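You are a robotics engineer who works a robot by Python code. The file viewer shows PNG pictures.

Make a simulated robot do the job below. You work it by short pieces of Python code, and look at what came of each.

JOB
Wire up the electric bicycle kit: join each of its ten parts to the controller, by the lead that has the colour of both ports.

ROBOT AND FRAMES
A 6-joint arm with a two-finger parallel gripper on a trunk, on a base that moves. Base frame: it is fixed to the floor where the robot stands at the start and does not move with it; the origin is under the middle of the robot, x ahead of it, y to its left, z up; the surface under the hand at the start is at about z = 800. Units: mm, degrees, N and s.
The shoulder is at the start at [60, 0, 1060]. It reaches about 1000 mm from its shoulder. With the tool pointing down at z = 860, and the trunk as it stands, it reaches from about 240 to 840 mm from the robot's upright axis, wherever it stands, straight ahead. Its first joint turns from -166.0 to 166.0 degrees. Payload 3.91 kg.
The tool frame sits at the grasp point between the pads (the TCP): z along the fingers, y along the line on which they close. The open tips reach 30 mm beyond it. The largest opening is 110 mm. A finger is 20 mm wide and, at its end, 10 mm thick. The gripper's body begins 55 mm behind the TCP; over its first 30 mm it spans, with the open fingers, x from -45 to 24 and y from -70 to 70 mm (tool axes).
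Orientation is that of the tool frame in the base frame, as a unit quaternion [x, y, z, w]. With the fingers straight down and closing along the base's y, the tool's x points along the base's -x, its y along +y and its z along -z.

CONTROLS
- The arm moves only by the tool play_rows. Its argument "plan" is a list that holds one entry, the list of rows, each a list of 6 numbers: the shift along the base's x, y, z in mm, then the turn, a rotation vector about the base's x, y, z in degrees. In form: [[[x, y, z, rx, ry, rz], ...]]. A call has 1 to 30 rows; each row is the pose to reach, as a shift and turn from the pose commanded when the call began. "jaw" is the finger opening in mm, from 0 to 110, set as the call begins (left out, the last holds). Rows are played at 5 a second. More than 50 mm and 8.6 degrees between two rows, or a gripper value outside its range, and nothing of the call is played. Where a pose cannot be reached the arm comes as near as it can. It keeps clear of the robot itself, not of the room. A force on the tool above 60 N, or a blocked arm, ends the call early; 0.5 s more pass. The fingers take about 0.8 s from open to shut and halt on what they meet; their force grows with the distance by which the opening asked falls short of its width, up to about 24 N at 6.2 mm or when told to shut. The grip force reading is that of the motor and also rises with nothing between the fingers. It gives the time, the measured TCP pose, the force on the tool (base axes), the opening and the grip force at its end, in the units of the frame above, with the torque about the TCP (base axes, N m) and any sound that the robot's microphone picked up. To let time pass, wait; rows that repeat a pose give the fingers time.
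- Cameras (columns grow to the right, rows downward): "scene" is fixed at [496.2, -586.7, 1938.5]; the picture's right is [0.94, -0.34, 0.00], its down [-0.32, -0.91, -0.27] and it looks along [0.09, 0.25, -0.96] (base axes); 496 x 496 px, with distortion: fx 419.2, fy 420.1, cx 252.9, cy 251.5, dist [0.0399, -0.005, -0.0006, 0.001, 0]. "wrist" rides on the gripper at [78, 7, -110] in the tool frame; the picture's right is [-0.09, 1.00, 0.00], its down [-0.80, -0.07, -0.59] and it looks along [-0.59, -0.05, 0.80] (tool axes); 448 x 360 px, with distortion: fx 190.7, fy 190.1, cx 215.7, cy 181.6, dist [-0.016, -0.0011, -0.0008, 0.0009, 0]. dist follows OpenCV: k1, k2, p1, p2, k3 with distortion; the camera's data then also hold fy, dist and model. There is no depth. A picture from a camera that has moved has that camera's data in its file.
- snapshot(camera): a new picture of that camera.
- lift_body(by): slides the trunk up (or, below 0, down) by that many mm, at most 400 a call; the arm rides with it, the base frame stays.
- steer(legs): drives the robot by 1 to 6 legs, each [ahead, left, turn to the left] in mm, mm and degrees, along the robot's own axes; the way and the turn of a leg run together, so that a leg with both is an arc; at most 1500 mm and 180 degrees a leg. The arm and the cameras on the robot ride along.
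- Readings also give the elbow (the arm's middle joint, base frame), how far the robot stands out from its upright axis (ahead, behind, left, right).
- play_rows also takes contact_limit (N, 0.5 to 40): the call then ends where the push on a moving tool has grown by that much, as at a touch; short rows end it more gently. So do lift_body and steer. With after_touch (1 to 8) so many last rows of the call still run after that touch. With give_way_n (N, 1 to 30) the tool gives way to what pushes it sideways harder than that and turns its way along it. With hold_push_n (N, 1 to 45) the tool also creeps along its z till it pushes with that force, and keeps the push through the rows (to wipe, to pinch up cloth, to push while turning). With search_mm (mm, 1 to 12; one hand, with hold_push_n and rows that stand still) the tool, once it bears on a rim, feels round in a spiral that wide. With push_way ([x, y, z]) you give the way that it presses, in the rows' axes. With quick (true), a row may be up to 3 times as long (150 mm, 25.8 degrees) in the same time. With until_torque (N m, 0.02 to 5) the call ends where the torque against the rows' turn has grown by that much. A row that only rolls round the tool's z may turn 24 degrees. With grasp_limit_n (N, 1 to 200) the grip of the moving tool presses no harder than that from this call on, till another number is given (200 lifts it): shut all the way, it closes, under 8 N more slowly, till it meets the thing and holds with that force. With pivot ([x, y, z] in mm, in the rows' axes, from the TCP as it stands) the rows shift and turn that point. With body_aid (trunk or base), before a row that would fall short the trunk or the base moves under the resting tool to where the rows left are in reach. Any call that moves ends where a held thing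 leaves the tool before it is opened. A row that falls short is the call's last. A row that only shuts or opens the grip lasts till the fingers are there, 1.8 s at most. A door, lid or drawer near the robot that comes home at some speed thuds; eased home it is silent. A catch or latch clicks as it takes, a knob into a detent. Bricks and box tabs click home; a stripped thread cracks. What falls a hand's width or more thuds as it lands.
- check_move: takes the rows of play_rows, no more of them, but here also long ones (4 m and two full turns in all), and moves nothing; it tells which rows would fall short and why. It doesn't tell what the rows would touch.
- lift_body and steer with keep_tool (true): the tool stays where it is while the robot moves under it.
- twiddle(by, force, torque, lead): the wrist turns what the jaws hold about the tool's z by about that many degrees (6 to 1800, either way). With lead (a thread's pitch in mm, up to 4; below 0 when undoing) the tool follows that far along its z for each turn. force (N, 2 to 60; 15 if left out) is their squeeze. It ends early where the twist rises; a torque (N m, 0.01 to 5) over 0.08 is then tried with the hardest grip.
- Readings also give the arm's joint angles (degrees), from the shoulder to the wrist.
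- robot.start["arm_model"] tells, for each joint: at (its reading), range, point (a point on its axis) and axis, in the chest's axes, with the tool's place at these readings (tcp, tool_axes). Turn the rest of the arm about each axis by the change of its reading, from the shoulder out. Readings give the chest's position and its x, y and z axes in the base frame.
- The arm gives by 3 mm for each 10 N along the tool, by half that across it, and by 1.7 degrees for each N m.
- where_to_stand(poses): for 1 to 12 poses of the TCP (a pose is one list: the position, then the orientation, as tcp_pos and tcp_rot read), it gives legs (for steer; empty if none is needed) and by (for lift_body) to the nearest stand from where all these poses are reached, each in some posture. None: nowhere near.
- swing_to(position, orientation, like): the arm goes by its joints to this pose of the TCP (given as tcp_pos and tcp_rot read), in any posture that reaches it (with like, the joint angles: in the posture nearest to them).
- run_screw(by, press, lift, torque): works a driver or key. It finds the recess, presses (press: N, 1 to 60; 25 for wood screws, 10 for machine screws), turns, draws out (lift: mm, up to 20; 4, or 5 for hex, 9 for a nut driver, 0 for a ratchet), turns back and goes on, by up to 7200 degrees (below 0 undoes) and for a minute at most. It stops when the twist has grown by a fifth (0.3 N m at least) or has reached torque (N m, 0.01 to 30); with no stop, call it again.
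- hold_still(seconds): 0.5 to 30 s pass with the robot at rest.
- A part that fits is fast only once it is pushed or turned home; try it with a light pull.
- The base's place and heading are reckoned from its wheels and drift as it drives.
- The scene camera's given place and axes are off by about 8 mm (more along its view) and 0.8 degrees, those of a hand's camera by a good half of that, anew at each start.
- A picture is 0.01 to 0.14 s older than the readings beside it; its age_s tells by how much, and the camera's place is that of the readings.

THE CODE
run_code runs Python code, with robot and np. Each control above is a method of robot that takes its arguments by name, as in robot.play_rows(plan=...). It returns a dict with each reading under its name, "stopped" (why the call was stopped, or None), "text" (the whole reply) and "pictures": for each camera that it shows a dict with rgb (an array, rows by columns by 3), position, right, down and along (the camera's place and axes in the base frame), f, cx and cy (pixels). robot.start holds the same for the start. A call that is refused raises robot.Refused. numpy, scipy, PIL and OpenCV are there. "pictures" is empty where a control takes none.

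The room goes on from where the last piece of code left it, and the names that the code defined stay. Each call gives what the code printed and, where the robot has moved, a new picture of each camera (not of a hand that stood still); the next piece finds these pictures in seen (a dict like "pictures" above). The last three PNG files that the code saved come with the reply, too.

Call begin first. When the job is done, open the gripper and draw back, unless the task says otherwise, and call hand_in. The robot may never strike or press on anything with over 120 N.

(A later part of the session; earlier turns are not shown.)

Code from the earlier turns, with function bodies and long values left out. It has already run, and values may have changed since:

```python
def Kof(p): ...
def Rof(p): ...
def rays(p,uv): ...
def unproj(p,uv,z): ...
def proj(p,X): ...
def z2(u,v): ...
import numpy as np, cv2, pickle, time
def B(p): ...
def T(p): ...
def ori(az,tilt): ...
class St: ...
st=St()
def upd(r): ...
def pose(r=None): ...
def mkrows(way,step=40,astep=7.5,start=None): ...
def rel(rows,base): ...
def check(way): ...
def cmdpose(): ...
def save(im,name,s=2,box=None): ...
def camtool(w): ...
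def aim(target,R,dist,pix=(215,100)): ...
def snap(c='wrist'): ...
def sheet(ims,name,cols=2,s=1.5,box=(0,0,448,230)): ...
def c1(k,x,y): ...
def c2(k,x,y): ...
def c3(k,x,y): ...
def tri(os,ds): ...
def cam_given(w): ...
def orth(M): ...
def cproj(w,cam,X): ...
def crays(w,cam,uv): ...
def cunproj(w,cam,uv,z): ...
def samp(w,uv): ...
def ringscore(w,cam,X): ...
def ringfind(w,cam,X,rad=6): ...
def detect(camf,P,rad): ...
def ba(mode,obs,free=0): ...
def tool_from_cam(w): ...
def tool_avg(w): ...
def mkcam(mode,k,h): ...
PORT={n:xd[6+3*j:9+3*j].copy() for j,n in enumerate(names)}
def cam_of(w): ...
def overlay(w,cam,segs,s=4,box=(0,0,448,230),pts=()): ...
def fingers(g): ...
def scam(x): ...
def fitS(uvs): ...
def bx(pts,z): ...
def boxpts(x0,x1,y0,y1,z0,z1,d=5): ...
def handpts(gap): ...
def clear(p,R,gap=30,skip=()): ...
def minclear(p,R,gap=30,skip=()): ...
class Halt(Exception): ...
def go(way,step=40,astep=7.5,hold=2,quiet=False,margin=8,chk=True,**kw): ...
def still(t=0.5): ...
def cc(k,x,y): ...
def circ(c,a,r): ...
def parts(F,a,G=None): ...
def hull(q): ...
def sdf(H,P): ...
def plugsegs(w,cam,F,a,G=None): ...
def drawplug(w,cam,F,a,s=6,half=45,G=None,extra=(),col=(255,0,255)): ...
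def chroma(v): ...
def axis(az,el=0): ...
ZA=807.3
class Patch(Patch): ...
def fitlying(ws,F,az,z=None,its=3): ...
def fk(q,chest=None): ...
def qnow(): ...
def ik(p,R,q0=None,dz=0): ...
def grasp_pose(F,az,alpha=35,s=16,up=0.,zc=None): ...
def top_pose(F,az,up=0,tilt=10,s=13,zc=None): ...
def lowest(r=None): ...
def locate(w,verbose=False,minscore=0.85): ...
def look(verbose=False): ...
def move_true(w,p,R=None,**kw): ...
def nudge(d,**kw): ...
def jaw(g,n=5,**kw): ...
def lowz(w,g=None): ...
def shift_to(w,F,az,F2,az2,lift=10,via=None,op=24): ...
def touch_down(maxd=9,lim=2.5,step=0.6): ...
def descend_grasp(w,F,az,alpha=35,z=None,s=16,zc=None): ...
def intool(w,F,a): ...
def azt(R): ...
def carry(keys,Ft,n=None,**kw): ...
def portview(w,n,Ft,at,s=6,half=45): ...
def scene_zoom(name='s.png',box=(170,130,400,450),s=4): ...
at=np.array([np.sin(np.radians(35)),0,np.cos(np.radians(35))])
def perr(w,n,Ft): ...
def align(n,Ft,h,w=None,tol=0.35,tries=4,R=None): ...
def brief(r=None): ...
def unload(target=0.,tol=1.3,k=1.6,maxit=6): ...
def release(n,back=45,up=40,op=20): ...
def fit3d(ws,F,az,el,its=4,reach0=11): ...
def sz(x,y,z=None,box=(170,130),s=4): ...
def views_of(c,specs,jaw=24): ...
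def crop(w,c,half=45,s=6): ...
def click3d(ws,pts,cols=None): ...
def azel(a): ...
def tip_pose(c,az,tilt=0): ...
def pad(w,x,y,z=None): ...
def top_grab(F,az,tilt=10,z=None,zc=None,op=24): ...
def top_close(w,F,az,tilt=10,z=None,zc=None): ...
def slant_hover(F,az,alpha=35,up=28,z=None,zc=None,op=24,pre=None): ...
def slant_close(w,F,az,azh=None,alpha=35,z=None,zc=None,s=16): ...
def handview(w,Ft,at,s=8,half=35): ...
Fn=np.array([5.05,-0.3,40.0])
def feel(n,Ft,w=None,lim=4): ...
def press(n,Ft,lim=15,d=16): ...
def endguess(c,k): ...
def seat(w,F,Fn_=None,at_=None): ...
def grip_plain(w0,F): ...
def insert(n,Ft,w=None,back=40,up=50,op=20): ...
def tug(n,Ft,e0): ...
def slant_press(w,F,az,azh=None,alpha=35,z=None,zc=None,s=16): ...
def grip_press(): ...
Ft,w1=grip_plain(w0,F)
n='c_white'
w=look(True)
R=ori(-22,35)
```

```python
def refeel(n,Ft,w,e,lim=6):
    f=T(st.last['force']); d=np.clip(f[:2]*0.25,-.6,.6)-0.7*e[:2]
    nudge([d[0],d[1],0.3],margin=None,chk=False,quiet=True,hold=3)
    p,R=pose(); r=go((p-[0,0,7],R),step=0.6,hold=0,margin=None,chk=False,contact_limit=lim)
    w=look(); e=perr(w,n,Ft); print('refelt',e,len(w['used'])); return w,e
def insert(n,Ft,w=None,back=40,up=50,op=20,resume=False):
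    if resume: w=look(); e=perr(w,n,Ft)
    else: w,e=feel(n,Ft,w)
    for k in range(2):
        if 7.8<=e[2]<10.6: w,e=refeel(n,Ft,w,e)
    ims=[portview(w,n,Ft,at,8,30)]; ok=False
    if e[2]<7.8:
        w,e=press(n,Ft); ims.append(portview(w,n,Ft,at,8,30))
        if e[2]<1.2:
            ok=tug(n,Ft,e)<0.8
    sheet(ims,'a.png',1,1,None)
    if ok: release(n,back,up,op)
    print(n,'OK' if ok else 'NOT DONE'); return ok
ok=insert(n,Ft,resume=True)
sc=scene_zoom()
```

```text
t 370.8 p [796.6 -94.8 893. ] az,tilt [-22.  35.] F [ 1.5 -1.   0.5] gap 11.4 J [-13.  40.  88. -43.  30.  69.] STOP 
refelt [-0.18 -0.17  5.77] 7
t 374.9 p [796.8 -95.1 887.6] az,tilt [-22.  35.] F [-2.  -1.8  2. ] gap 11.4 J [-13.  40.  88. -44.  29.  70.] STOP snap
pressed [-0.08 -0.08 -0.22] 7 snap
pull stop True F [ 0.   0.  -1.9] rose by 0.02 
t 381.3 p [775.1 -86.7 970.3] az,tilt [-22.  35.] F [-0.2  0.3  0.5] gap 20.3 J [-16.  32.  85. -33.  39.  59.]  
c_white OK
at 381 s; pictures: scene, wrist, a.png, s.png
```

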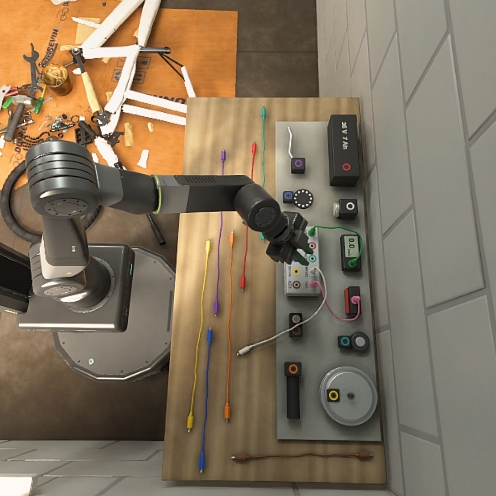

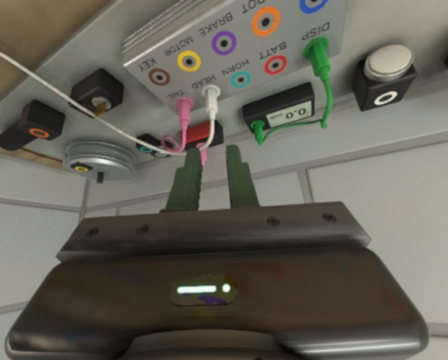

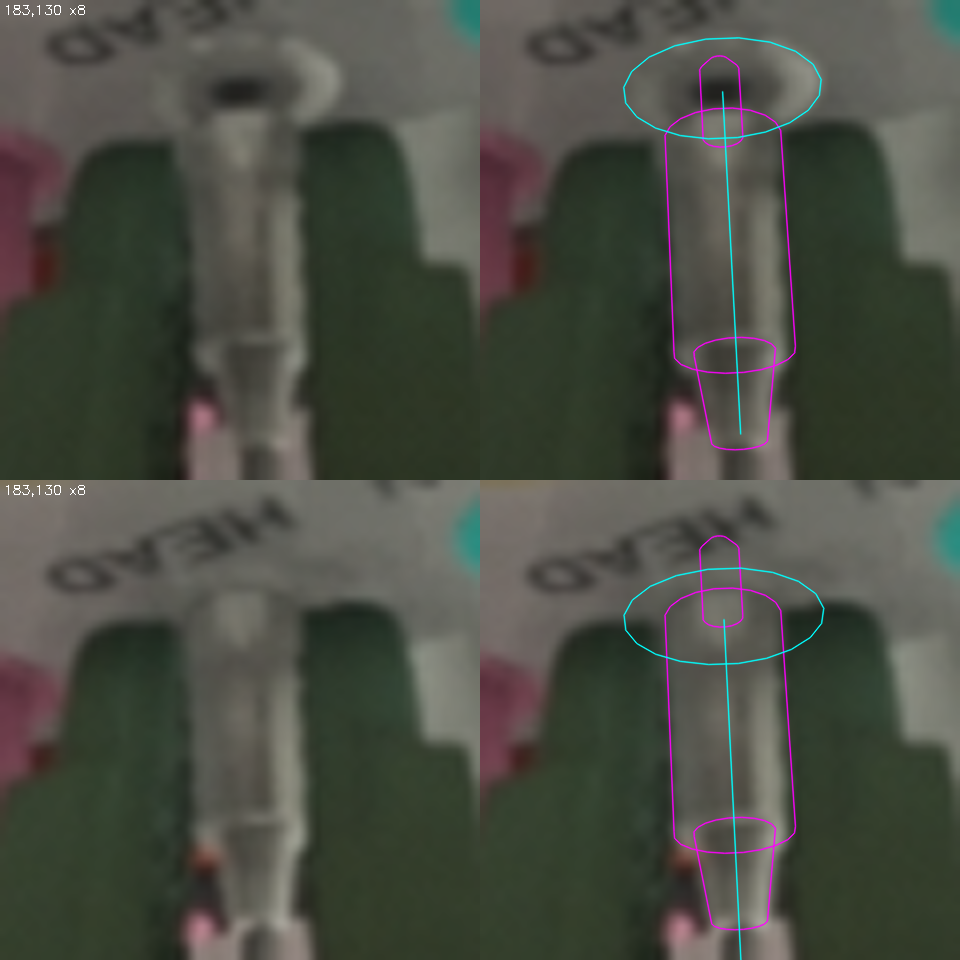

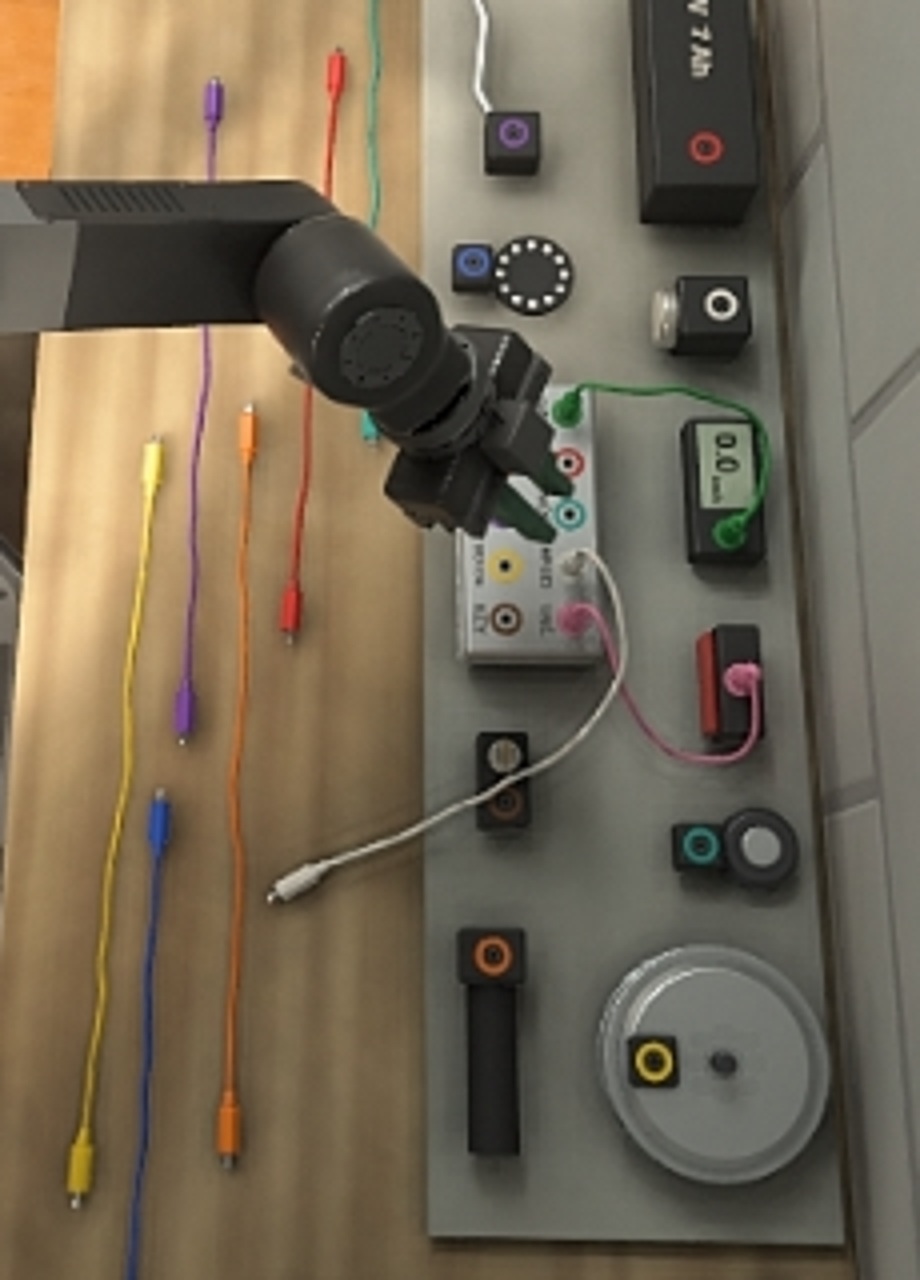

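```python
A,Bk=sz(277,894),sz(317,870); F=A; az=azel(A-Bk)[0]; print(F,az)
go(((670,-200,1000),ori(10,10)),quiet=True)
w,F,az=top_grab(F,az)
save(drawplug(w,w['cam'],F,axis(az)),'b.png',1)
w,F,az=top_close(w,F,az)
F2=np.array([640,-325,ZA]); print(clear(*grasp_pose(F2,-105,35),24))
shift_to(w,F,az,F2,-95,lift=15)
w,F,az=slant_hover(F2,-102)
sc=scene_zoom()
```

```text
[ 622.97 -314.89  807.3 ] -148.7772197126237
top [ 626.28 -313.19  807.3 ] -148.5 0.087 {'fing': [('table', 1.0), ('board', 56.7), ('thr', 71.9)], 'body': [('thr', 44.5), ('grip', 55.8), ('keyb', 66.8)]}
hit True 799.3 [ 625.14 -314.13  807.3 ] -149.1 (array([15.56,  1.04, 26.5 ]), array([0.98, 0.01, 0.18]))
t 391.2 p [ 641.9 -304.9  830.2] az,tilt [ 32. -10.] F [0.1 0.6 1.3] gap 11.5 J [ 11.  42.  83.  -7.  62. -39.]  
{'fing': [('table', 0.8), ('board', 41.4), ('keyb', 63.2)], 'body': [('board', 14.4), ('keyb', 18.3), ('table', 22.6)]}
hover [ 639.43 -325.75  807.3 ] -97.0 0.152 1 {'fing': [('table', 0.8), ('board', 47.5), ('keyb', 74.5)], 'body': [('table', 22.6), ('board', 25.7), ('keyb', 31.3)]}
t 399.6 p [ 646.7 -291.9  853.4] az,tilt [ 78. -55.] F [ 0.5 -0.5 -0.3] gap 24.5 J [ -4.  47.  94. -56.  72. -39.]
at 400 s; pictures: scene, wrist, b.png, a.png, s.png
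```

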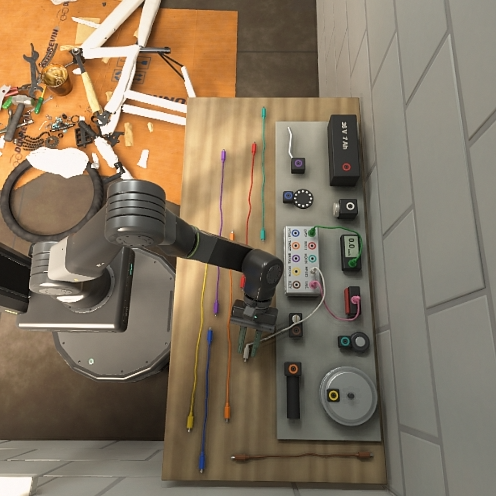

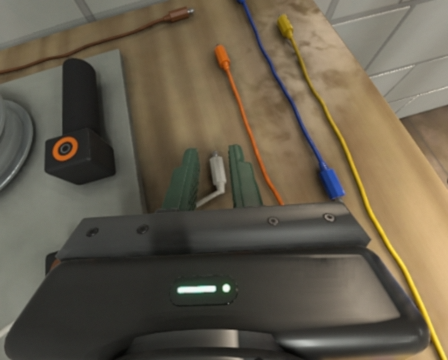

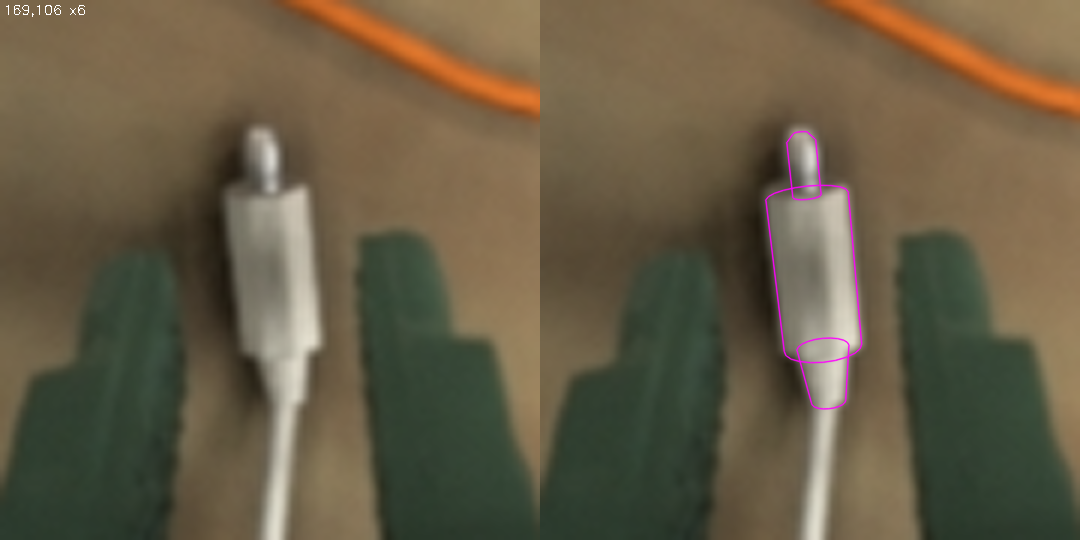

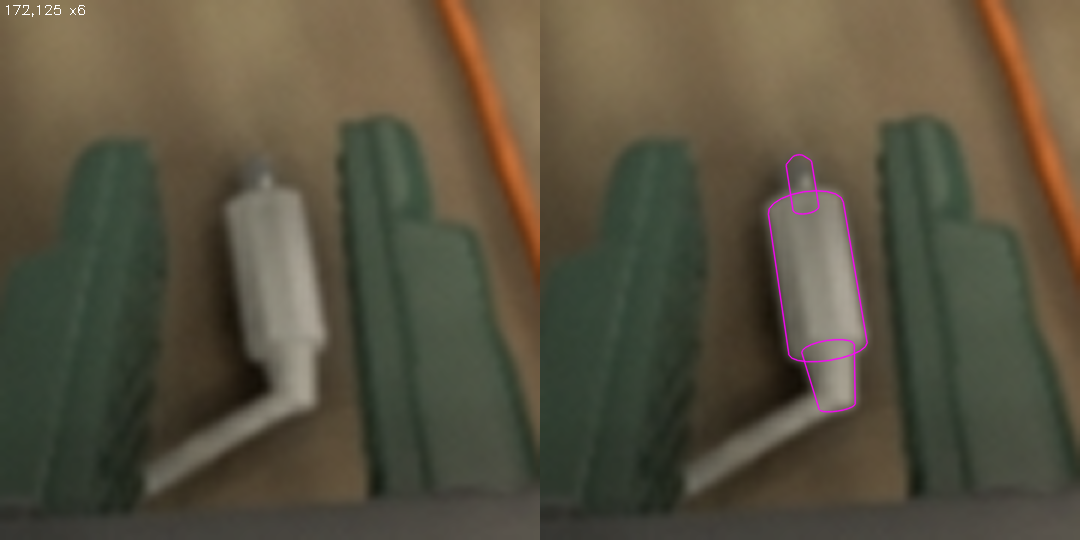

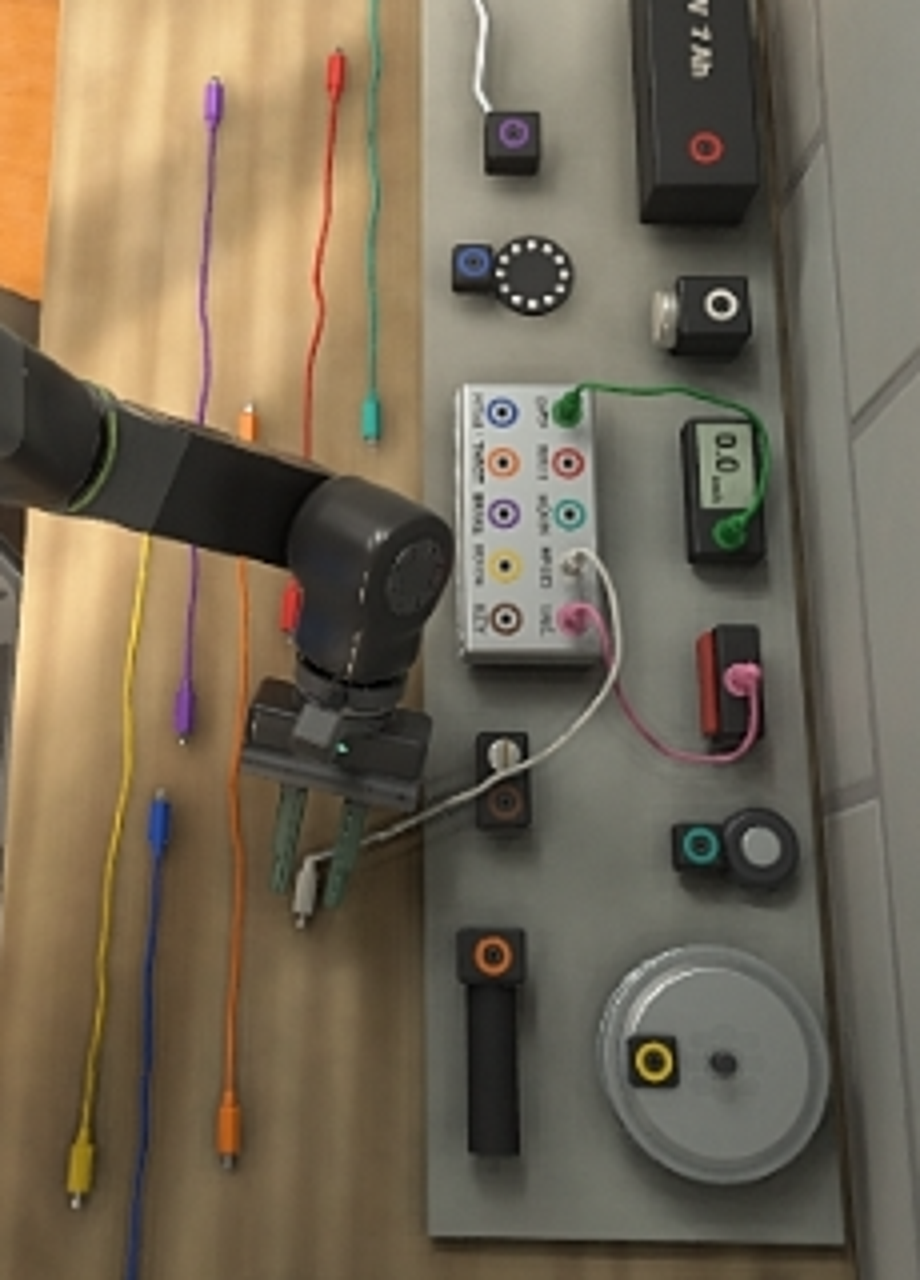

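```python
w0,F,az=slant_press(w,F,az)
w1,w2=grip_press()
sheet([handview(x,Fn,at,6,35) for x in (w0,w2)],'a.png',1,1,None)
```

```text
{'fing': [('table', 0.8), ('board', 47.5), ('keyb', 74.5)], 'body': [('table', 22.6), ('board', 25.7), ('keyb', 31.3)]}
pre [ 639.1  -326.33  807.3 ] -97.2 0.158 corr [ 0.1 -0.5 -6.4] 1
low 803.88 F [ 639.24 -326.43  807.3 ] -97.6 1 in tool (array([ 1.93, -1.06, 41.08]), array([0.57, 0.01, 0.82])) force [0.7, -0.1, -0.1]
light gap 12.0 hit True 800.0
t 411.1 p [ 643.5 -291.6  824.9] az,tilt [ 83. -55.] F [ 1.1 -1.6  2.7] gap 11.2 J [ -4.  49.  98. -62.  67. -36.]
at 412 s; pictures: scene, wrist, a.png
```

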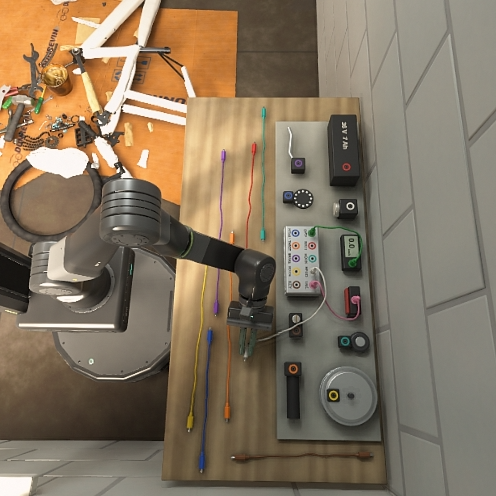

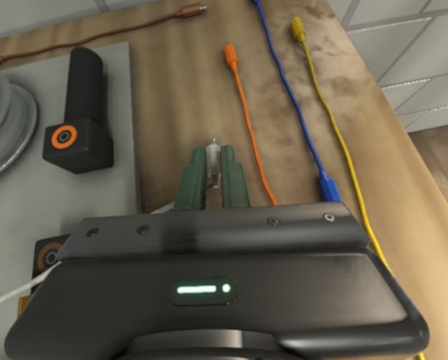

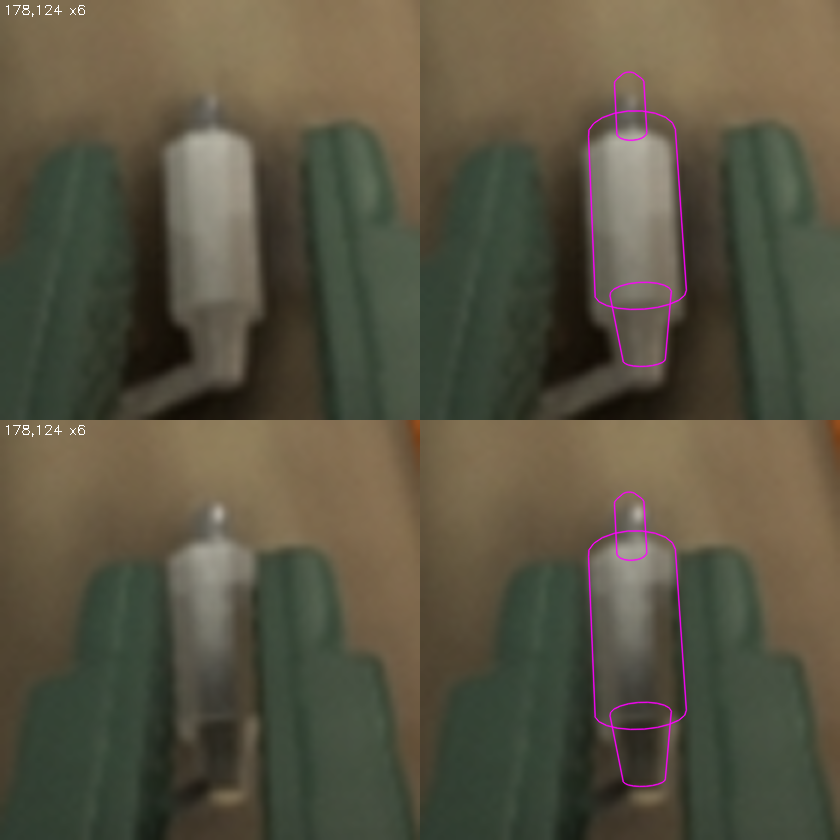

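```python
Ft=Fn-1.8*at; n='p_white'
carry([((650,-305,900),None,-45),((715,-230,1040),60,0),((815,-135,1140),25,28),((915,-70,1110),5,35),((928,20,1030),-10,35),(PORT[n]+[0,-10,70],-15,35),(PORT[n]+[0,0,22],-15,35)],Ft)
w=look(True); print(perr(w,n,Ft))
save(portview(w,n,Ft,at),'a.png',1); scene_zoom();
```

```text
t 423.1 p [901.4  87.4 914.6] az,tilt [-15.  35.] F [0.9 0.8 0.3] gap 11.2 J [-26.  55.  53. -31.  49.  57.]  
rings ['p_white', 'p_red'] (array([ 0.65,  0.45, -0.98,  0.  ,  0.01,  0.05]), np.float64(0.06))
[-0.68 -1.05 21.35]
at 423 s; pictures: scene, wrist, a.png, s.png
```

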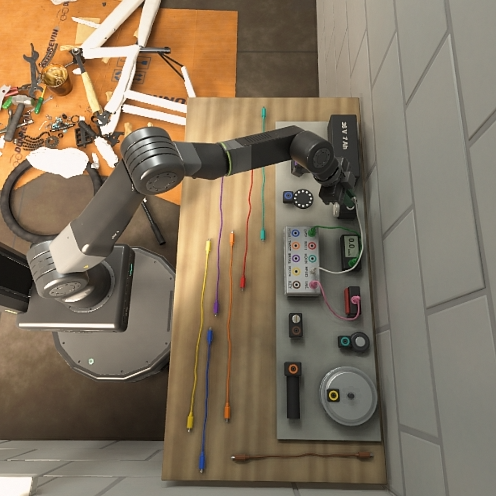

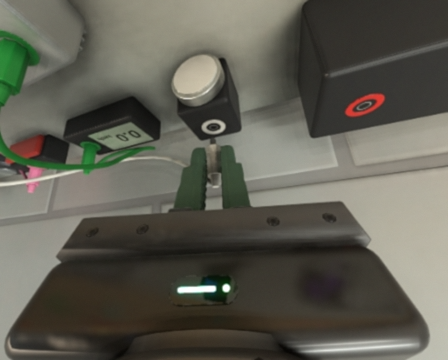

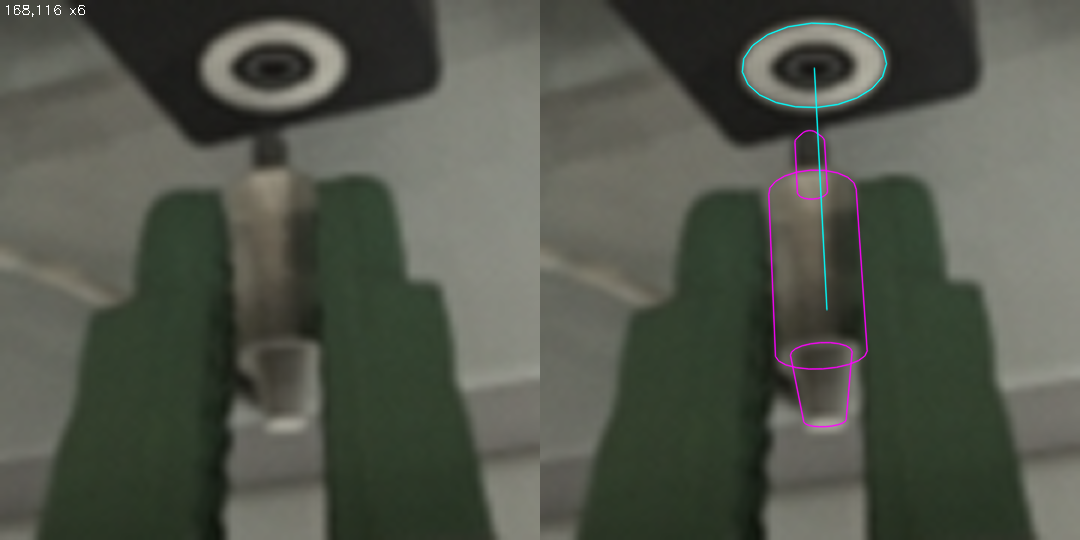

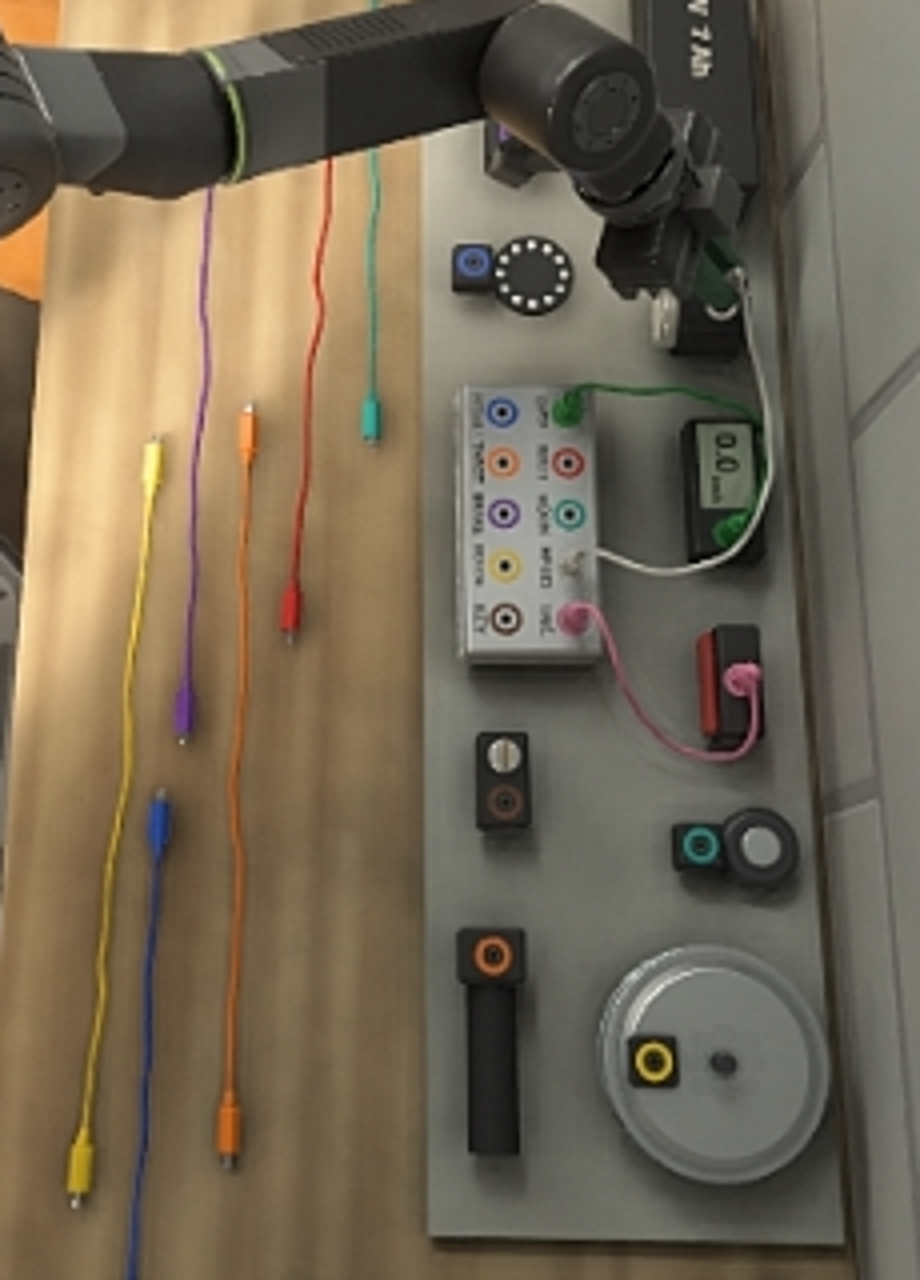

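```python
ok=insert(n,Ft,w,back=35,up=70)
for c in ('teal','red'):
    F,az=endguess(c,0)
    for al in (35,40):
        p,R=grasp_pose(F,az,al); print(c,al,F,az,clear(p,R,24),ik(p,R,np.array([-30,50,80,50,70,40.]))[0].round())
```

```text
aligned [ 0.58 -0.71 12.33] 2 rings
t 428.7 p [904.6  89.1 901.8] az,tilt [-15.  35.] F [-0.2 -0.7  0.1] gap 11.2 J [-26.  56.  53. -31.  48.  58.] STOP 
felt [ 0.64 -0.21  8.92] 1
t 432.7 p [902.3  88.3 898.2] az,tilt [-15.  35.] F [0.1 0.1 0.3] gap 11.2 J [-26.  56.  54. -32.  47.  58.] STOP 
refelt [-1.09 -0.42  6.16] 1
t 436.4 p [902.9  89.  892.1] az,tilt [-15.  36.] F [-0.7 -0.6 13.6] gap 11.2 J [-26.  56.  54. -33.  46.  60.]  snap
pressed [-0.41 -0.27 -0.2 ] 1 snap
pull stop False F [ 0.7  1.2 -4.9] rose by 0.35 
t 446.4 p [881.6  95.5 992.4] az,tilt [-15.  35.] F [0.1 0.3 0. ] gap 20.2 J [-28.  49.  50. -28.  57.  53.]  
p_white OK
teal 35 [679.89 428.07 807.3 ] 90.21598158775936 {'fing': [('table', 0.8), ('board', 12.8), ('lever', 42.9)], 'body': [('lever', 3.9), ('board', 11.4), ('table', 22.6)]} [-37.  58.  57.  65.  47.  87.]
teal 40 [679.89 428.07 807.3 ] 90.21598158775936 {'fing': [('table', 0.8), ('board', 14.6), ('lever', 44.7)], 'body': [('lever', 10.1), ('board', 19.4), ('table', 30.6)]} [-39.  57.  56.  56.  46.  95.]
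red 35 [653.19 304.6  807.3 ] 86.68398388351423 {'fing': [('table', 0.8), ('board', 39.0), ('lever', 70.3)], 'body': [('table', 22.6), ('board', 26.8), ('lever', 44.1)]} [-28.  49.  76.  72.  48.  72.]
red 40 [653.19 304.6  807.3 ] 86.68398388351423 {'fing': [('table', 0.8), ('board', 39.1), ('lever', 70.1)], 'body': [('table', 30.6), ('board', 33.1), ('lever', 43.8)]} [-30.  48.  75.  64.  46.  80.]
at 446 s; pictures: scene, wrist, a.png
```

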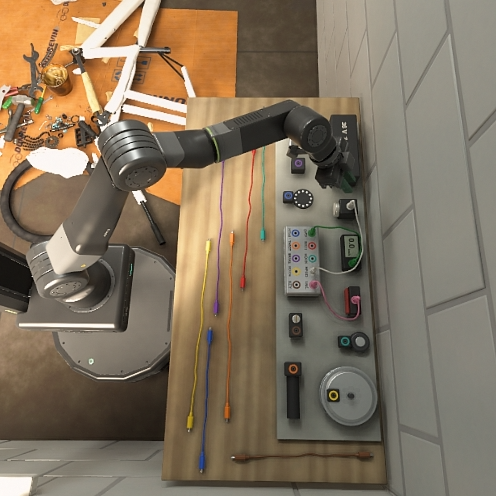

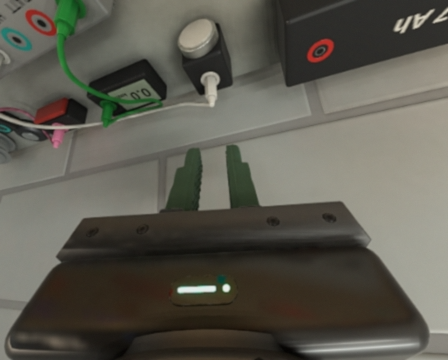

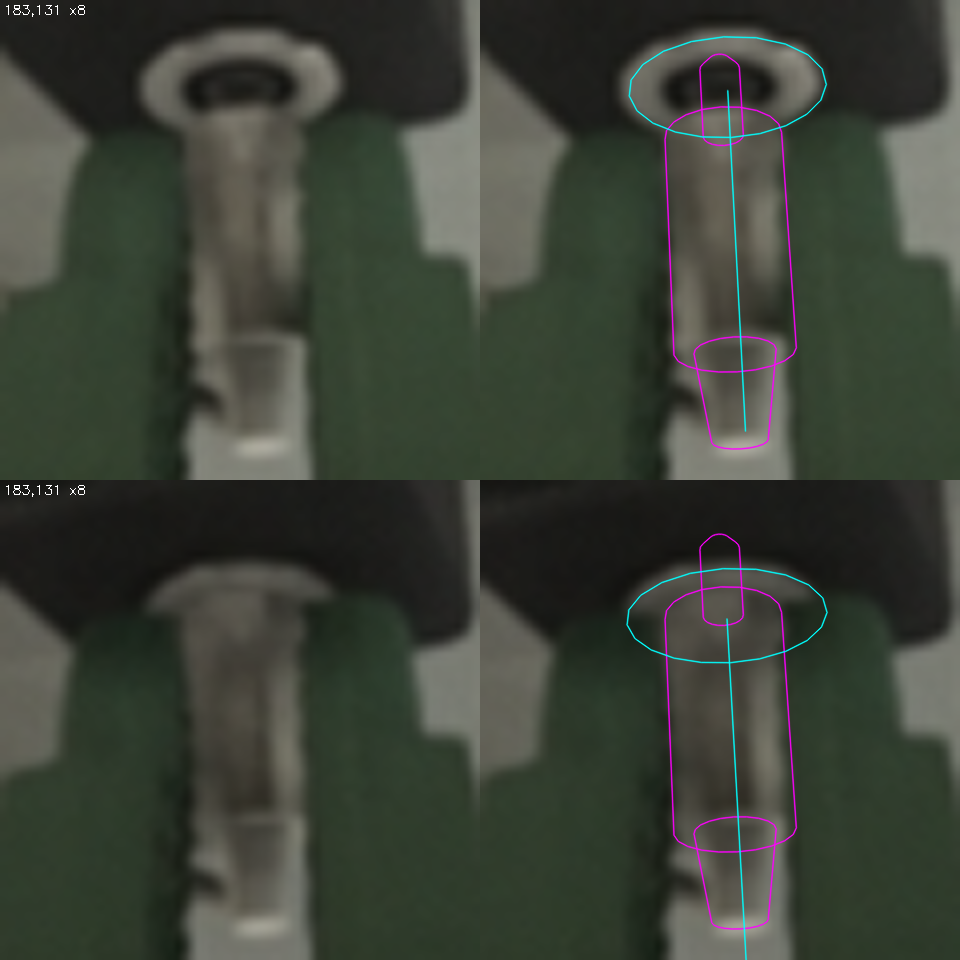

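```python
F,az=endguess('teal',0)
w,F,az=slant_hover(F,84,pre=[((780,200,1010),ori(-45,10)),((690,350,940),ori(-93,-45))])
```

```text
hover [678.13 426.57 807.3 ] 90.8 0.046 0 {'fing': [('table', 0.8), ('board', 13.4), ('lever', 43.7)], 'body': [('lever', 4.1), ('board', 11.4), ('table', 22.6)]}
t 450.9 p [678.2 390.2 855. ] az,tilt [-96. -55.] F [1.1 0.7 1. ] gap 24.5 J [-38.  53.  61.  64.  41.  93.]
at 451 s; pictures: scene, wrist, a.png
```

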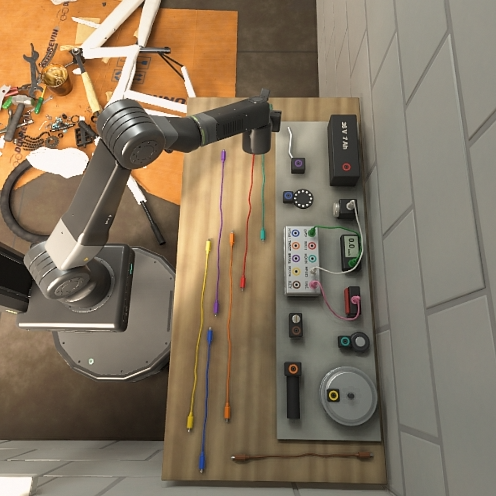

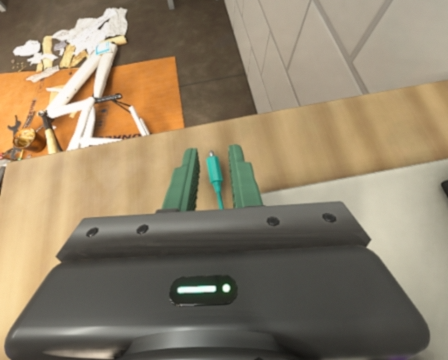

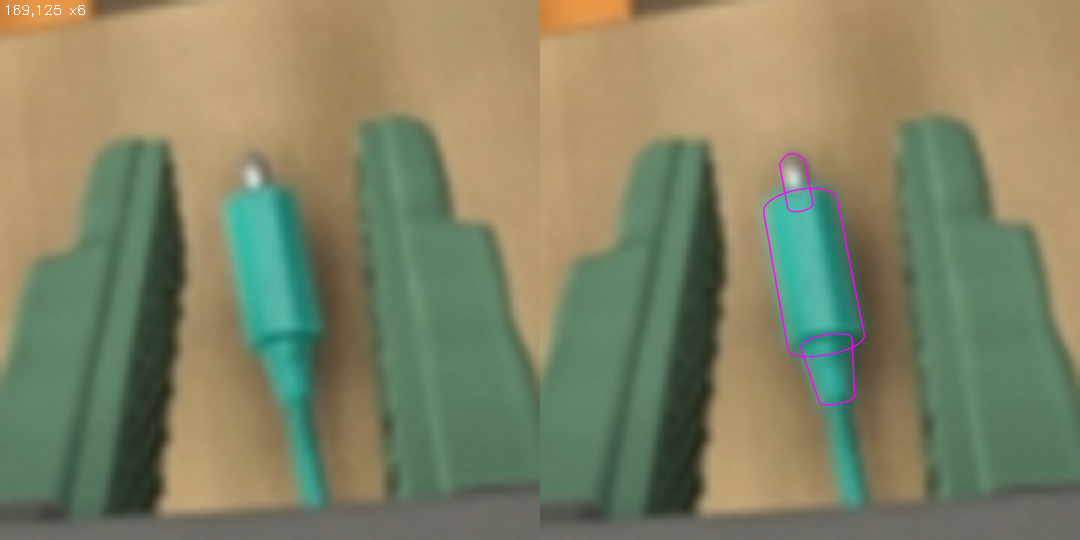

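```python
w0,F,az=slant_press(w,F,az,85)
w1,w2=grip_press()
sheet([handview(x,Fn,at,6,35) for x in (w0,w2)],'a.png',1,1,None)
```

```text
{'fing': [('table', 0.8), ('board', 14.5), ('lever', 48.9)], 'body': [('lever', 9.9), ('board', 11.9), ('table', 22.6)]}
pre [679.24 427.24 807.3 ] 90.4 0.045 corr [ 0.1  0.1 -4.2] 0
low 804.3 F [679.34 427.33 807.3 ] 90.4 0 in tool (array([ 1.25, -2.91, 40.91]), array([ 0.57, -0.09,  0.82])) force [0.1, -0.3, -0.1]
light gap 12.0 hit True 799.7
t 462.2 p [678.  393.9 826.4] az,tilt [-95. -55.] F [-0.2 -1.5 -0.2] gap 11.2 J [-38.  56.  60.  66.  41.  88.]
at 464 s; pictures: scene, wrist, a.png
```

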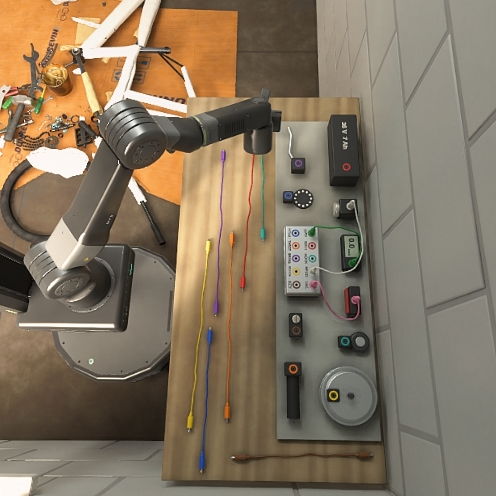

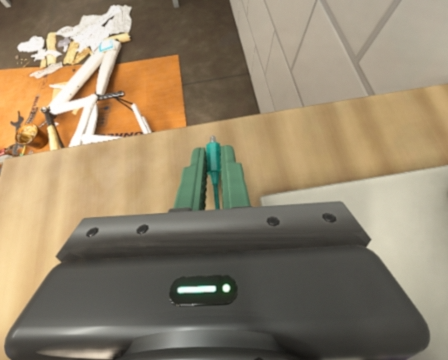

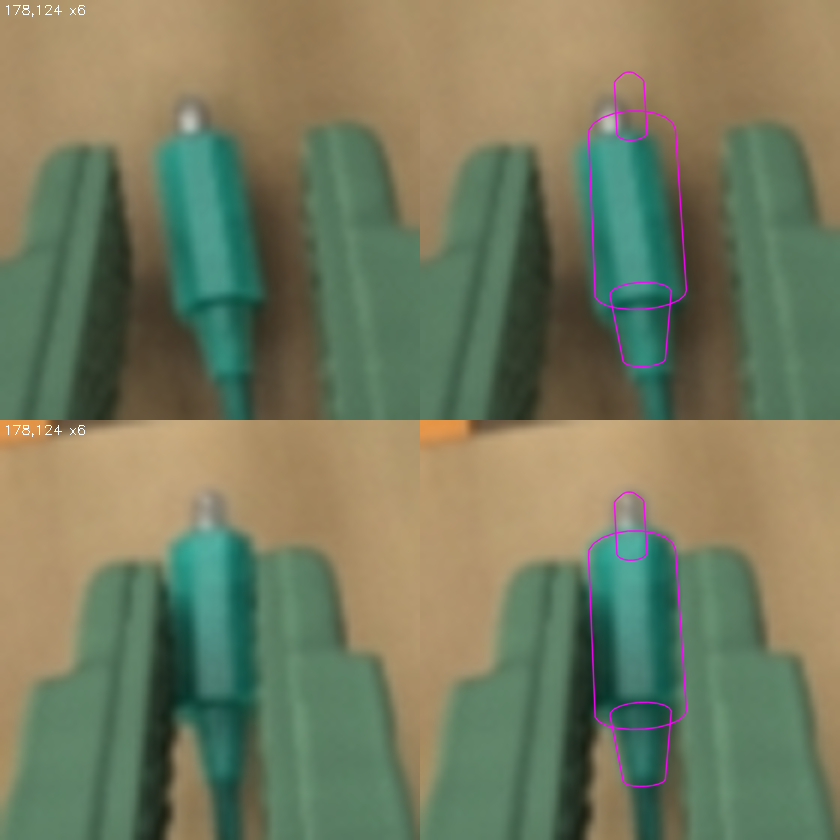

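```python
Ft=Fn.copy(); n='c_teal'
R=ori(-12,35); print(clear(PORT[n]-R@Ft,R,20,skip=('ctrl',)))
carry([((678,395,950),None,-40),((675,275,1080),-90,-10),((665,110,1165),-90,8),((668,-225,1165),-90,8)],Ft,step=22)
still(2)
carry([((668,-220,1115),-90,8),((662,-160,1045),-90,8),((680,-100,990),-75,12),((760,-70,945),-35,28),(PORT[n]+[-8,2,55],-12,35),(PORT[n]+[0,0,22],-12,35)],Ft,step=15)
w=look(True); print(perr(w,n,Ft))
save(portview(w,n,Ft,at),'a.png',1); scene_zoom();
```

```text
{'fing': [('plug_c_white', 7.6), ('plug_c_green', 34.8), ('plug_c_pink', 41.0)], 'body': [('plug_c_green', 47.8), ('plug_c_white', 60.4), ('plug_c_pink', 64.8)]}
Traceback (most recent call last):
  File "code69", line 4, in <module>
    carry([((678,395,950),None,-40),((675,275,1080),-90,-10),((665,110,1165),-90,8),((668,-225,1165),-90,8)],Ft,step=22)
    ~~~~~^^^^^^^^^^^^^^^^^^^^^^^^^^^^^^^^^^^^^^^^^^^^^^^^^^^^^^^^^^^^^^^^^^^^^^^^^^^^^^^^^^^^^^^^^^^^^^^^^^^^^^^^^^^^^^^
Halt: would fall short: row 18, 19 (row 18: joint 5 at its end (1 is at the shoulder); short by 10.0 mm and 1.0 degrees; another posture of the arm reaches the last pose; with body_aid the robot looks for a place from which the rows are in reach)
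at 464 s; pictures: scene, wrist
```

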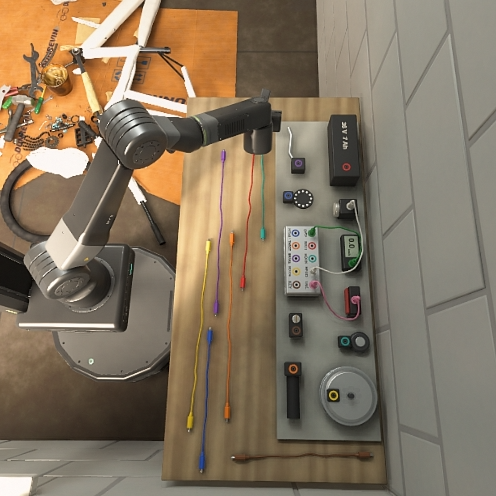

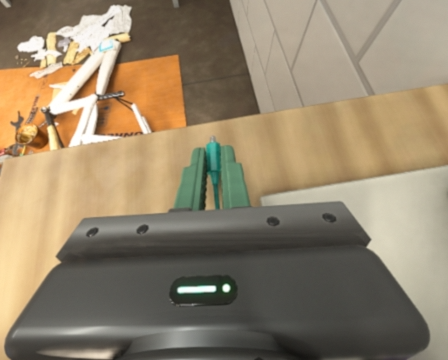

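```python
carry([((678,395,950),None,-40),((675,275,1070),-90,-28),((660,110,1160),-90,-18),((660,-60,1165),-90,-3),((668,-225,1165),-90,8)],Ft,step=22)
still(2)
carry([((668,-220,1115),-90,8),((662,-160,1045),-90,8),((680,-100,990),-75,12),((760,-70,945),-35,28),(PORT[n]+[-8,2,55],-12,35),(PORT[n]+[0,0,22],-12,35)],Ft,step=15)
w=look(True); print(perr(w,n,Ft))
save(portview(w,n,Ft,at),'a.png',1); scene_zoom();
```

```text
t 473.0 p [ 669.6 -224.8 1204.2] az,tilt [-90.   8.] F [ 0.5  0.2 -0.2] gap 11.2 J [  1.  27.  44.  -8. 109.  86.]  
t 484.2 p [795.4 -63.  910.3] az,tilt [-12.  35.] F [-0.3 -0.2 -0.3] gap 11.2 J [-15.  38.  86. -34.  28.  54.]  
rings ['c_blue', 'c_brown', 'c_red', 'c_teal', 'c_orange', 'c_purple', 'c_yellow'] (array([ 0.16, -0.61,  0.03, -0.12, -0.05,  0.05]), np.float64(0.09))
[-0.87 -0.71 22.57]
at 484 s; pictures: scene, wrist, a.png, s.png
```

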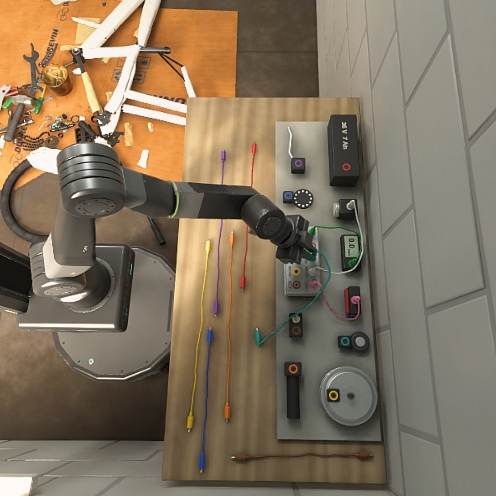

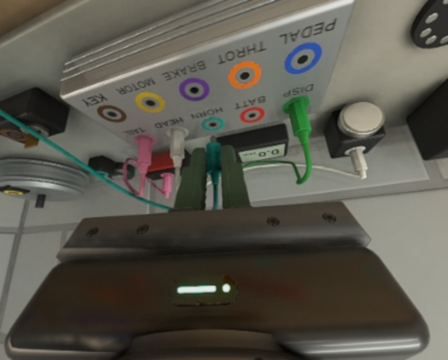

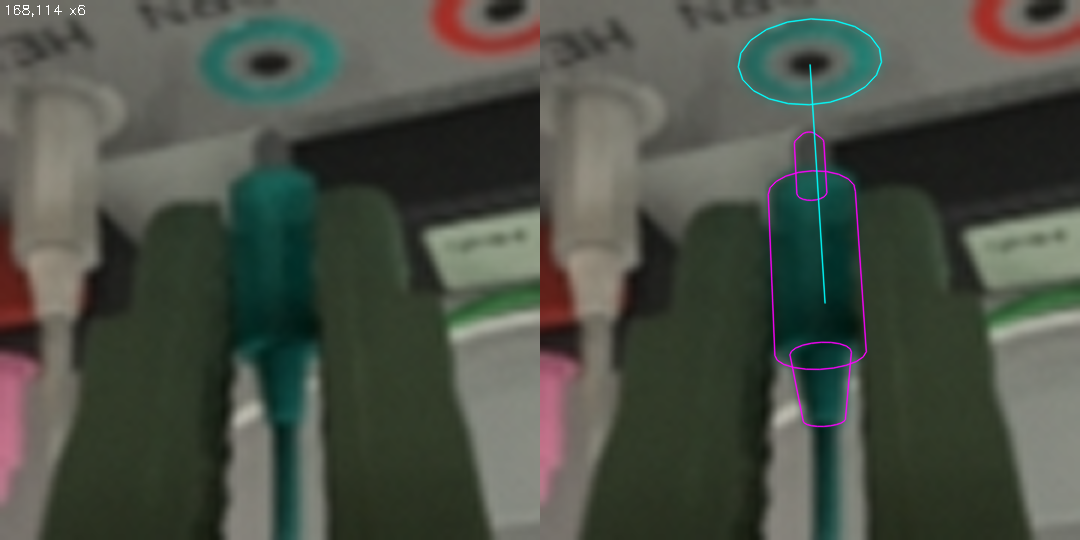

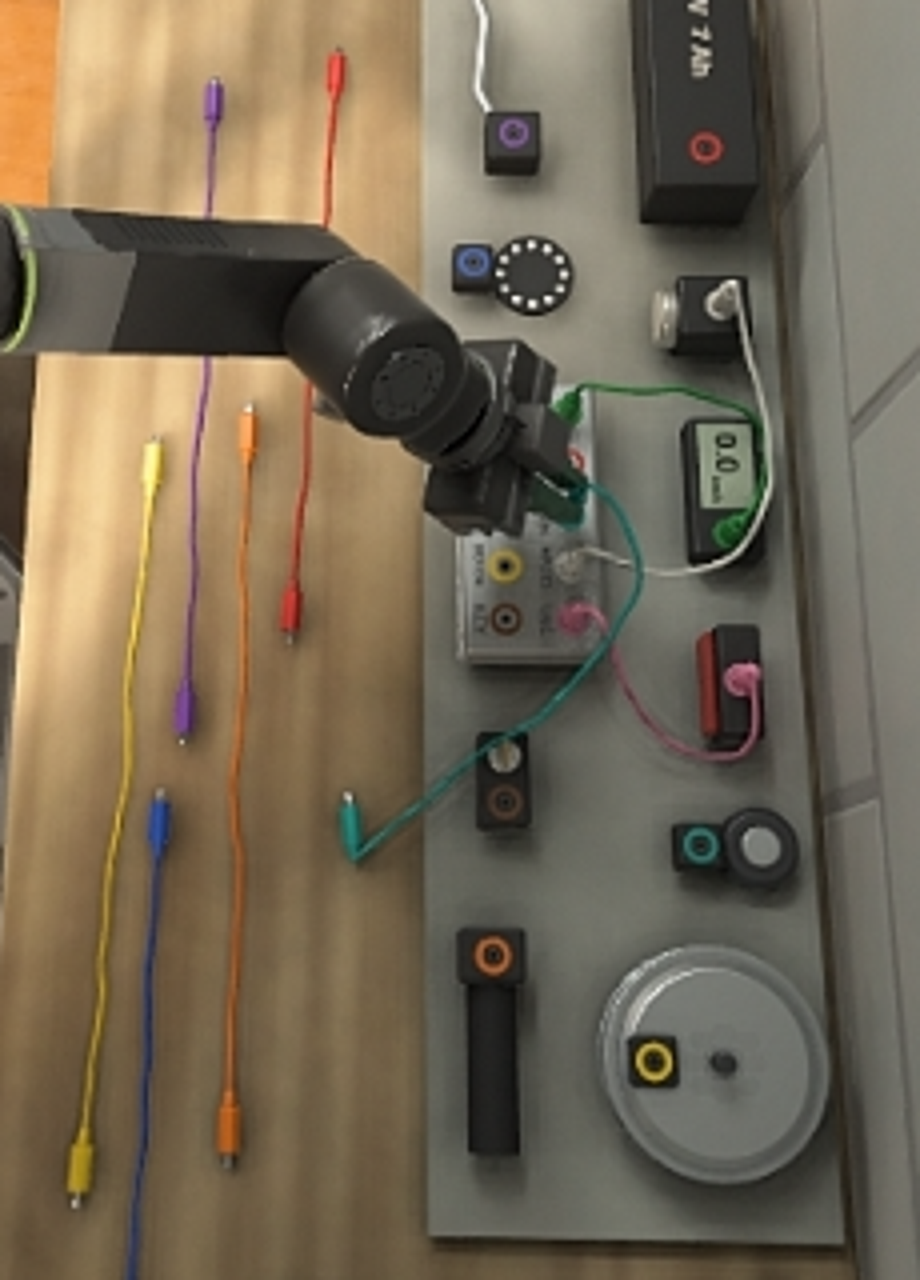

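```python
ok=insert(n,Fn+0.3*at,w)
sc=scene_zoom()
```

```text
aligned [ 0.35 -0.25 13.44] 6 rings
t 490.8 p [798.5 -62.8 895.4] az,tilt [-12.  35.] F [ 1.2 -0.9 -0.6] gap 11.2 J [-15.  39.  88. -36.  26.  57.] STOP 
felt [ 0.18 -0.16  6.82] 6
t 495.0 p [796.6 -62.7 888.5] az,tilt [-12.  35.] F [-3.3 -2.   1.7] gap 11.2 J [-15.  40.  88. -39.  25.  59.] STOP snap
pressed [ 0.12 -0.06 -0.13] 6 snap
pull stop True F [-0.6 -1.  -1.5] rose by 0.02 
t 501.3 p [774.4 -57.3 969.9] az,tilt [-12.  35.] F [ 0.4 -0.7  0.3] gap 20.3 J [-17.  31.  85. -28.  35.  48.]  
c_teal OK
at 501 s; pictures: scene, wrist, a.png, s.png
```

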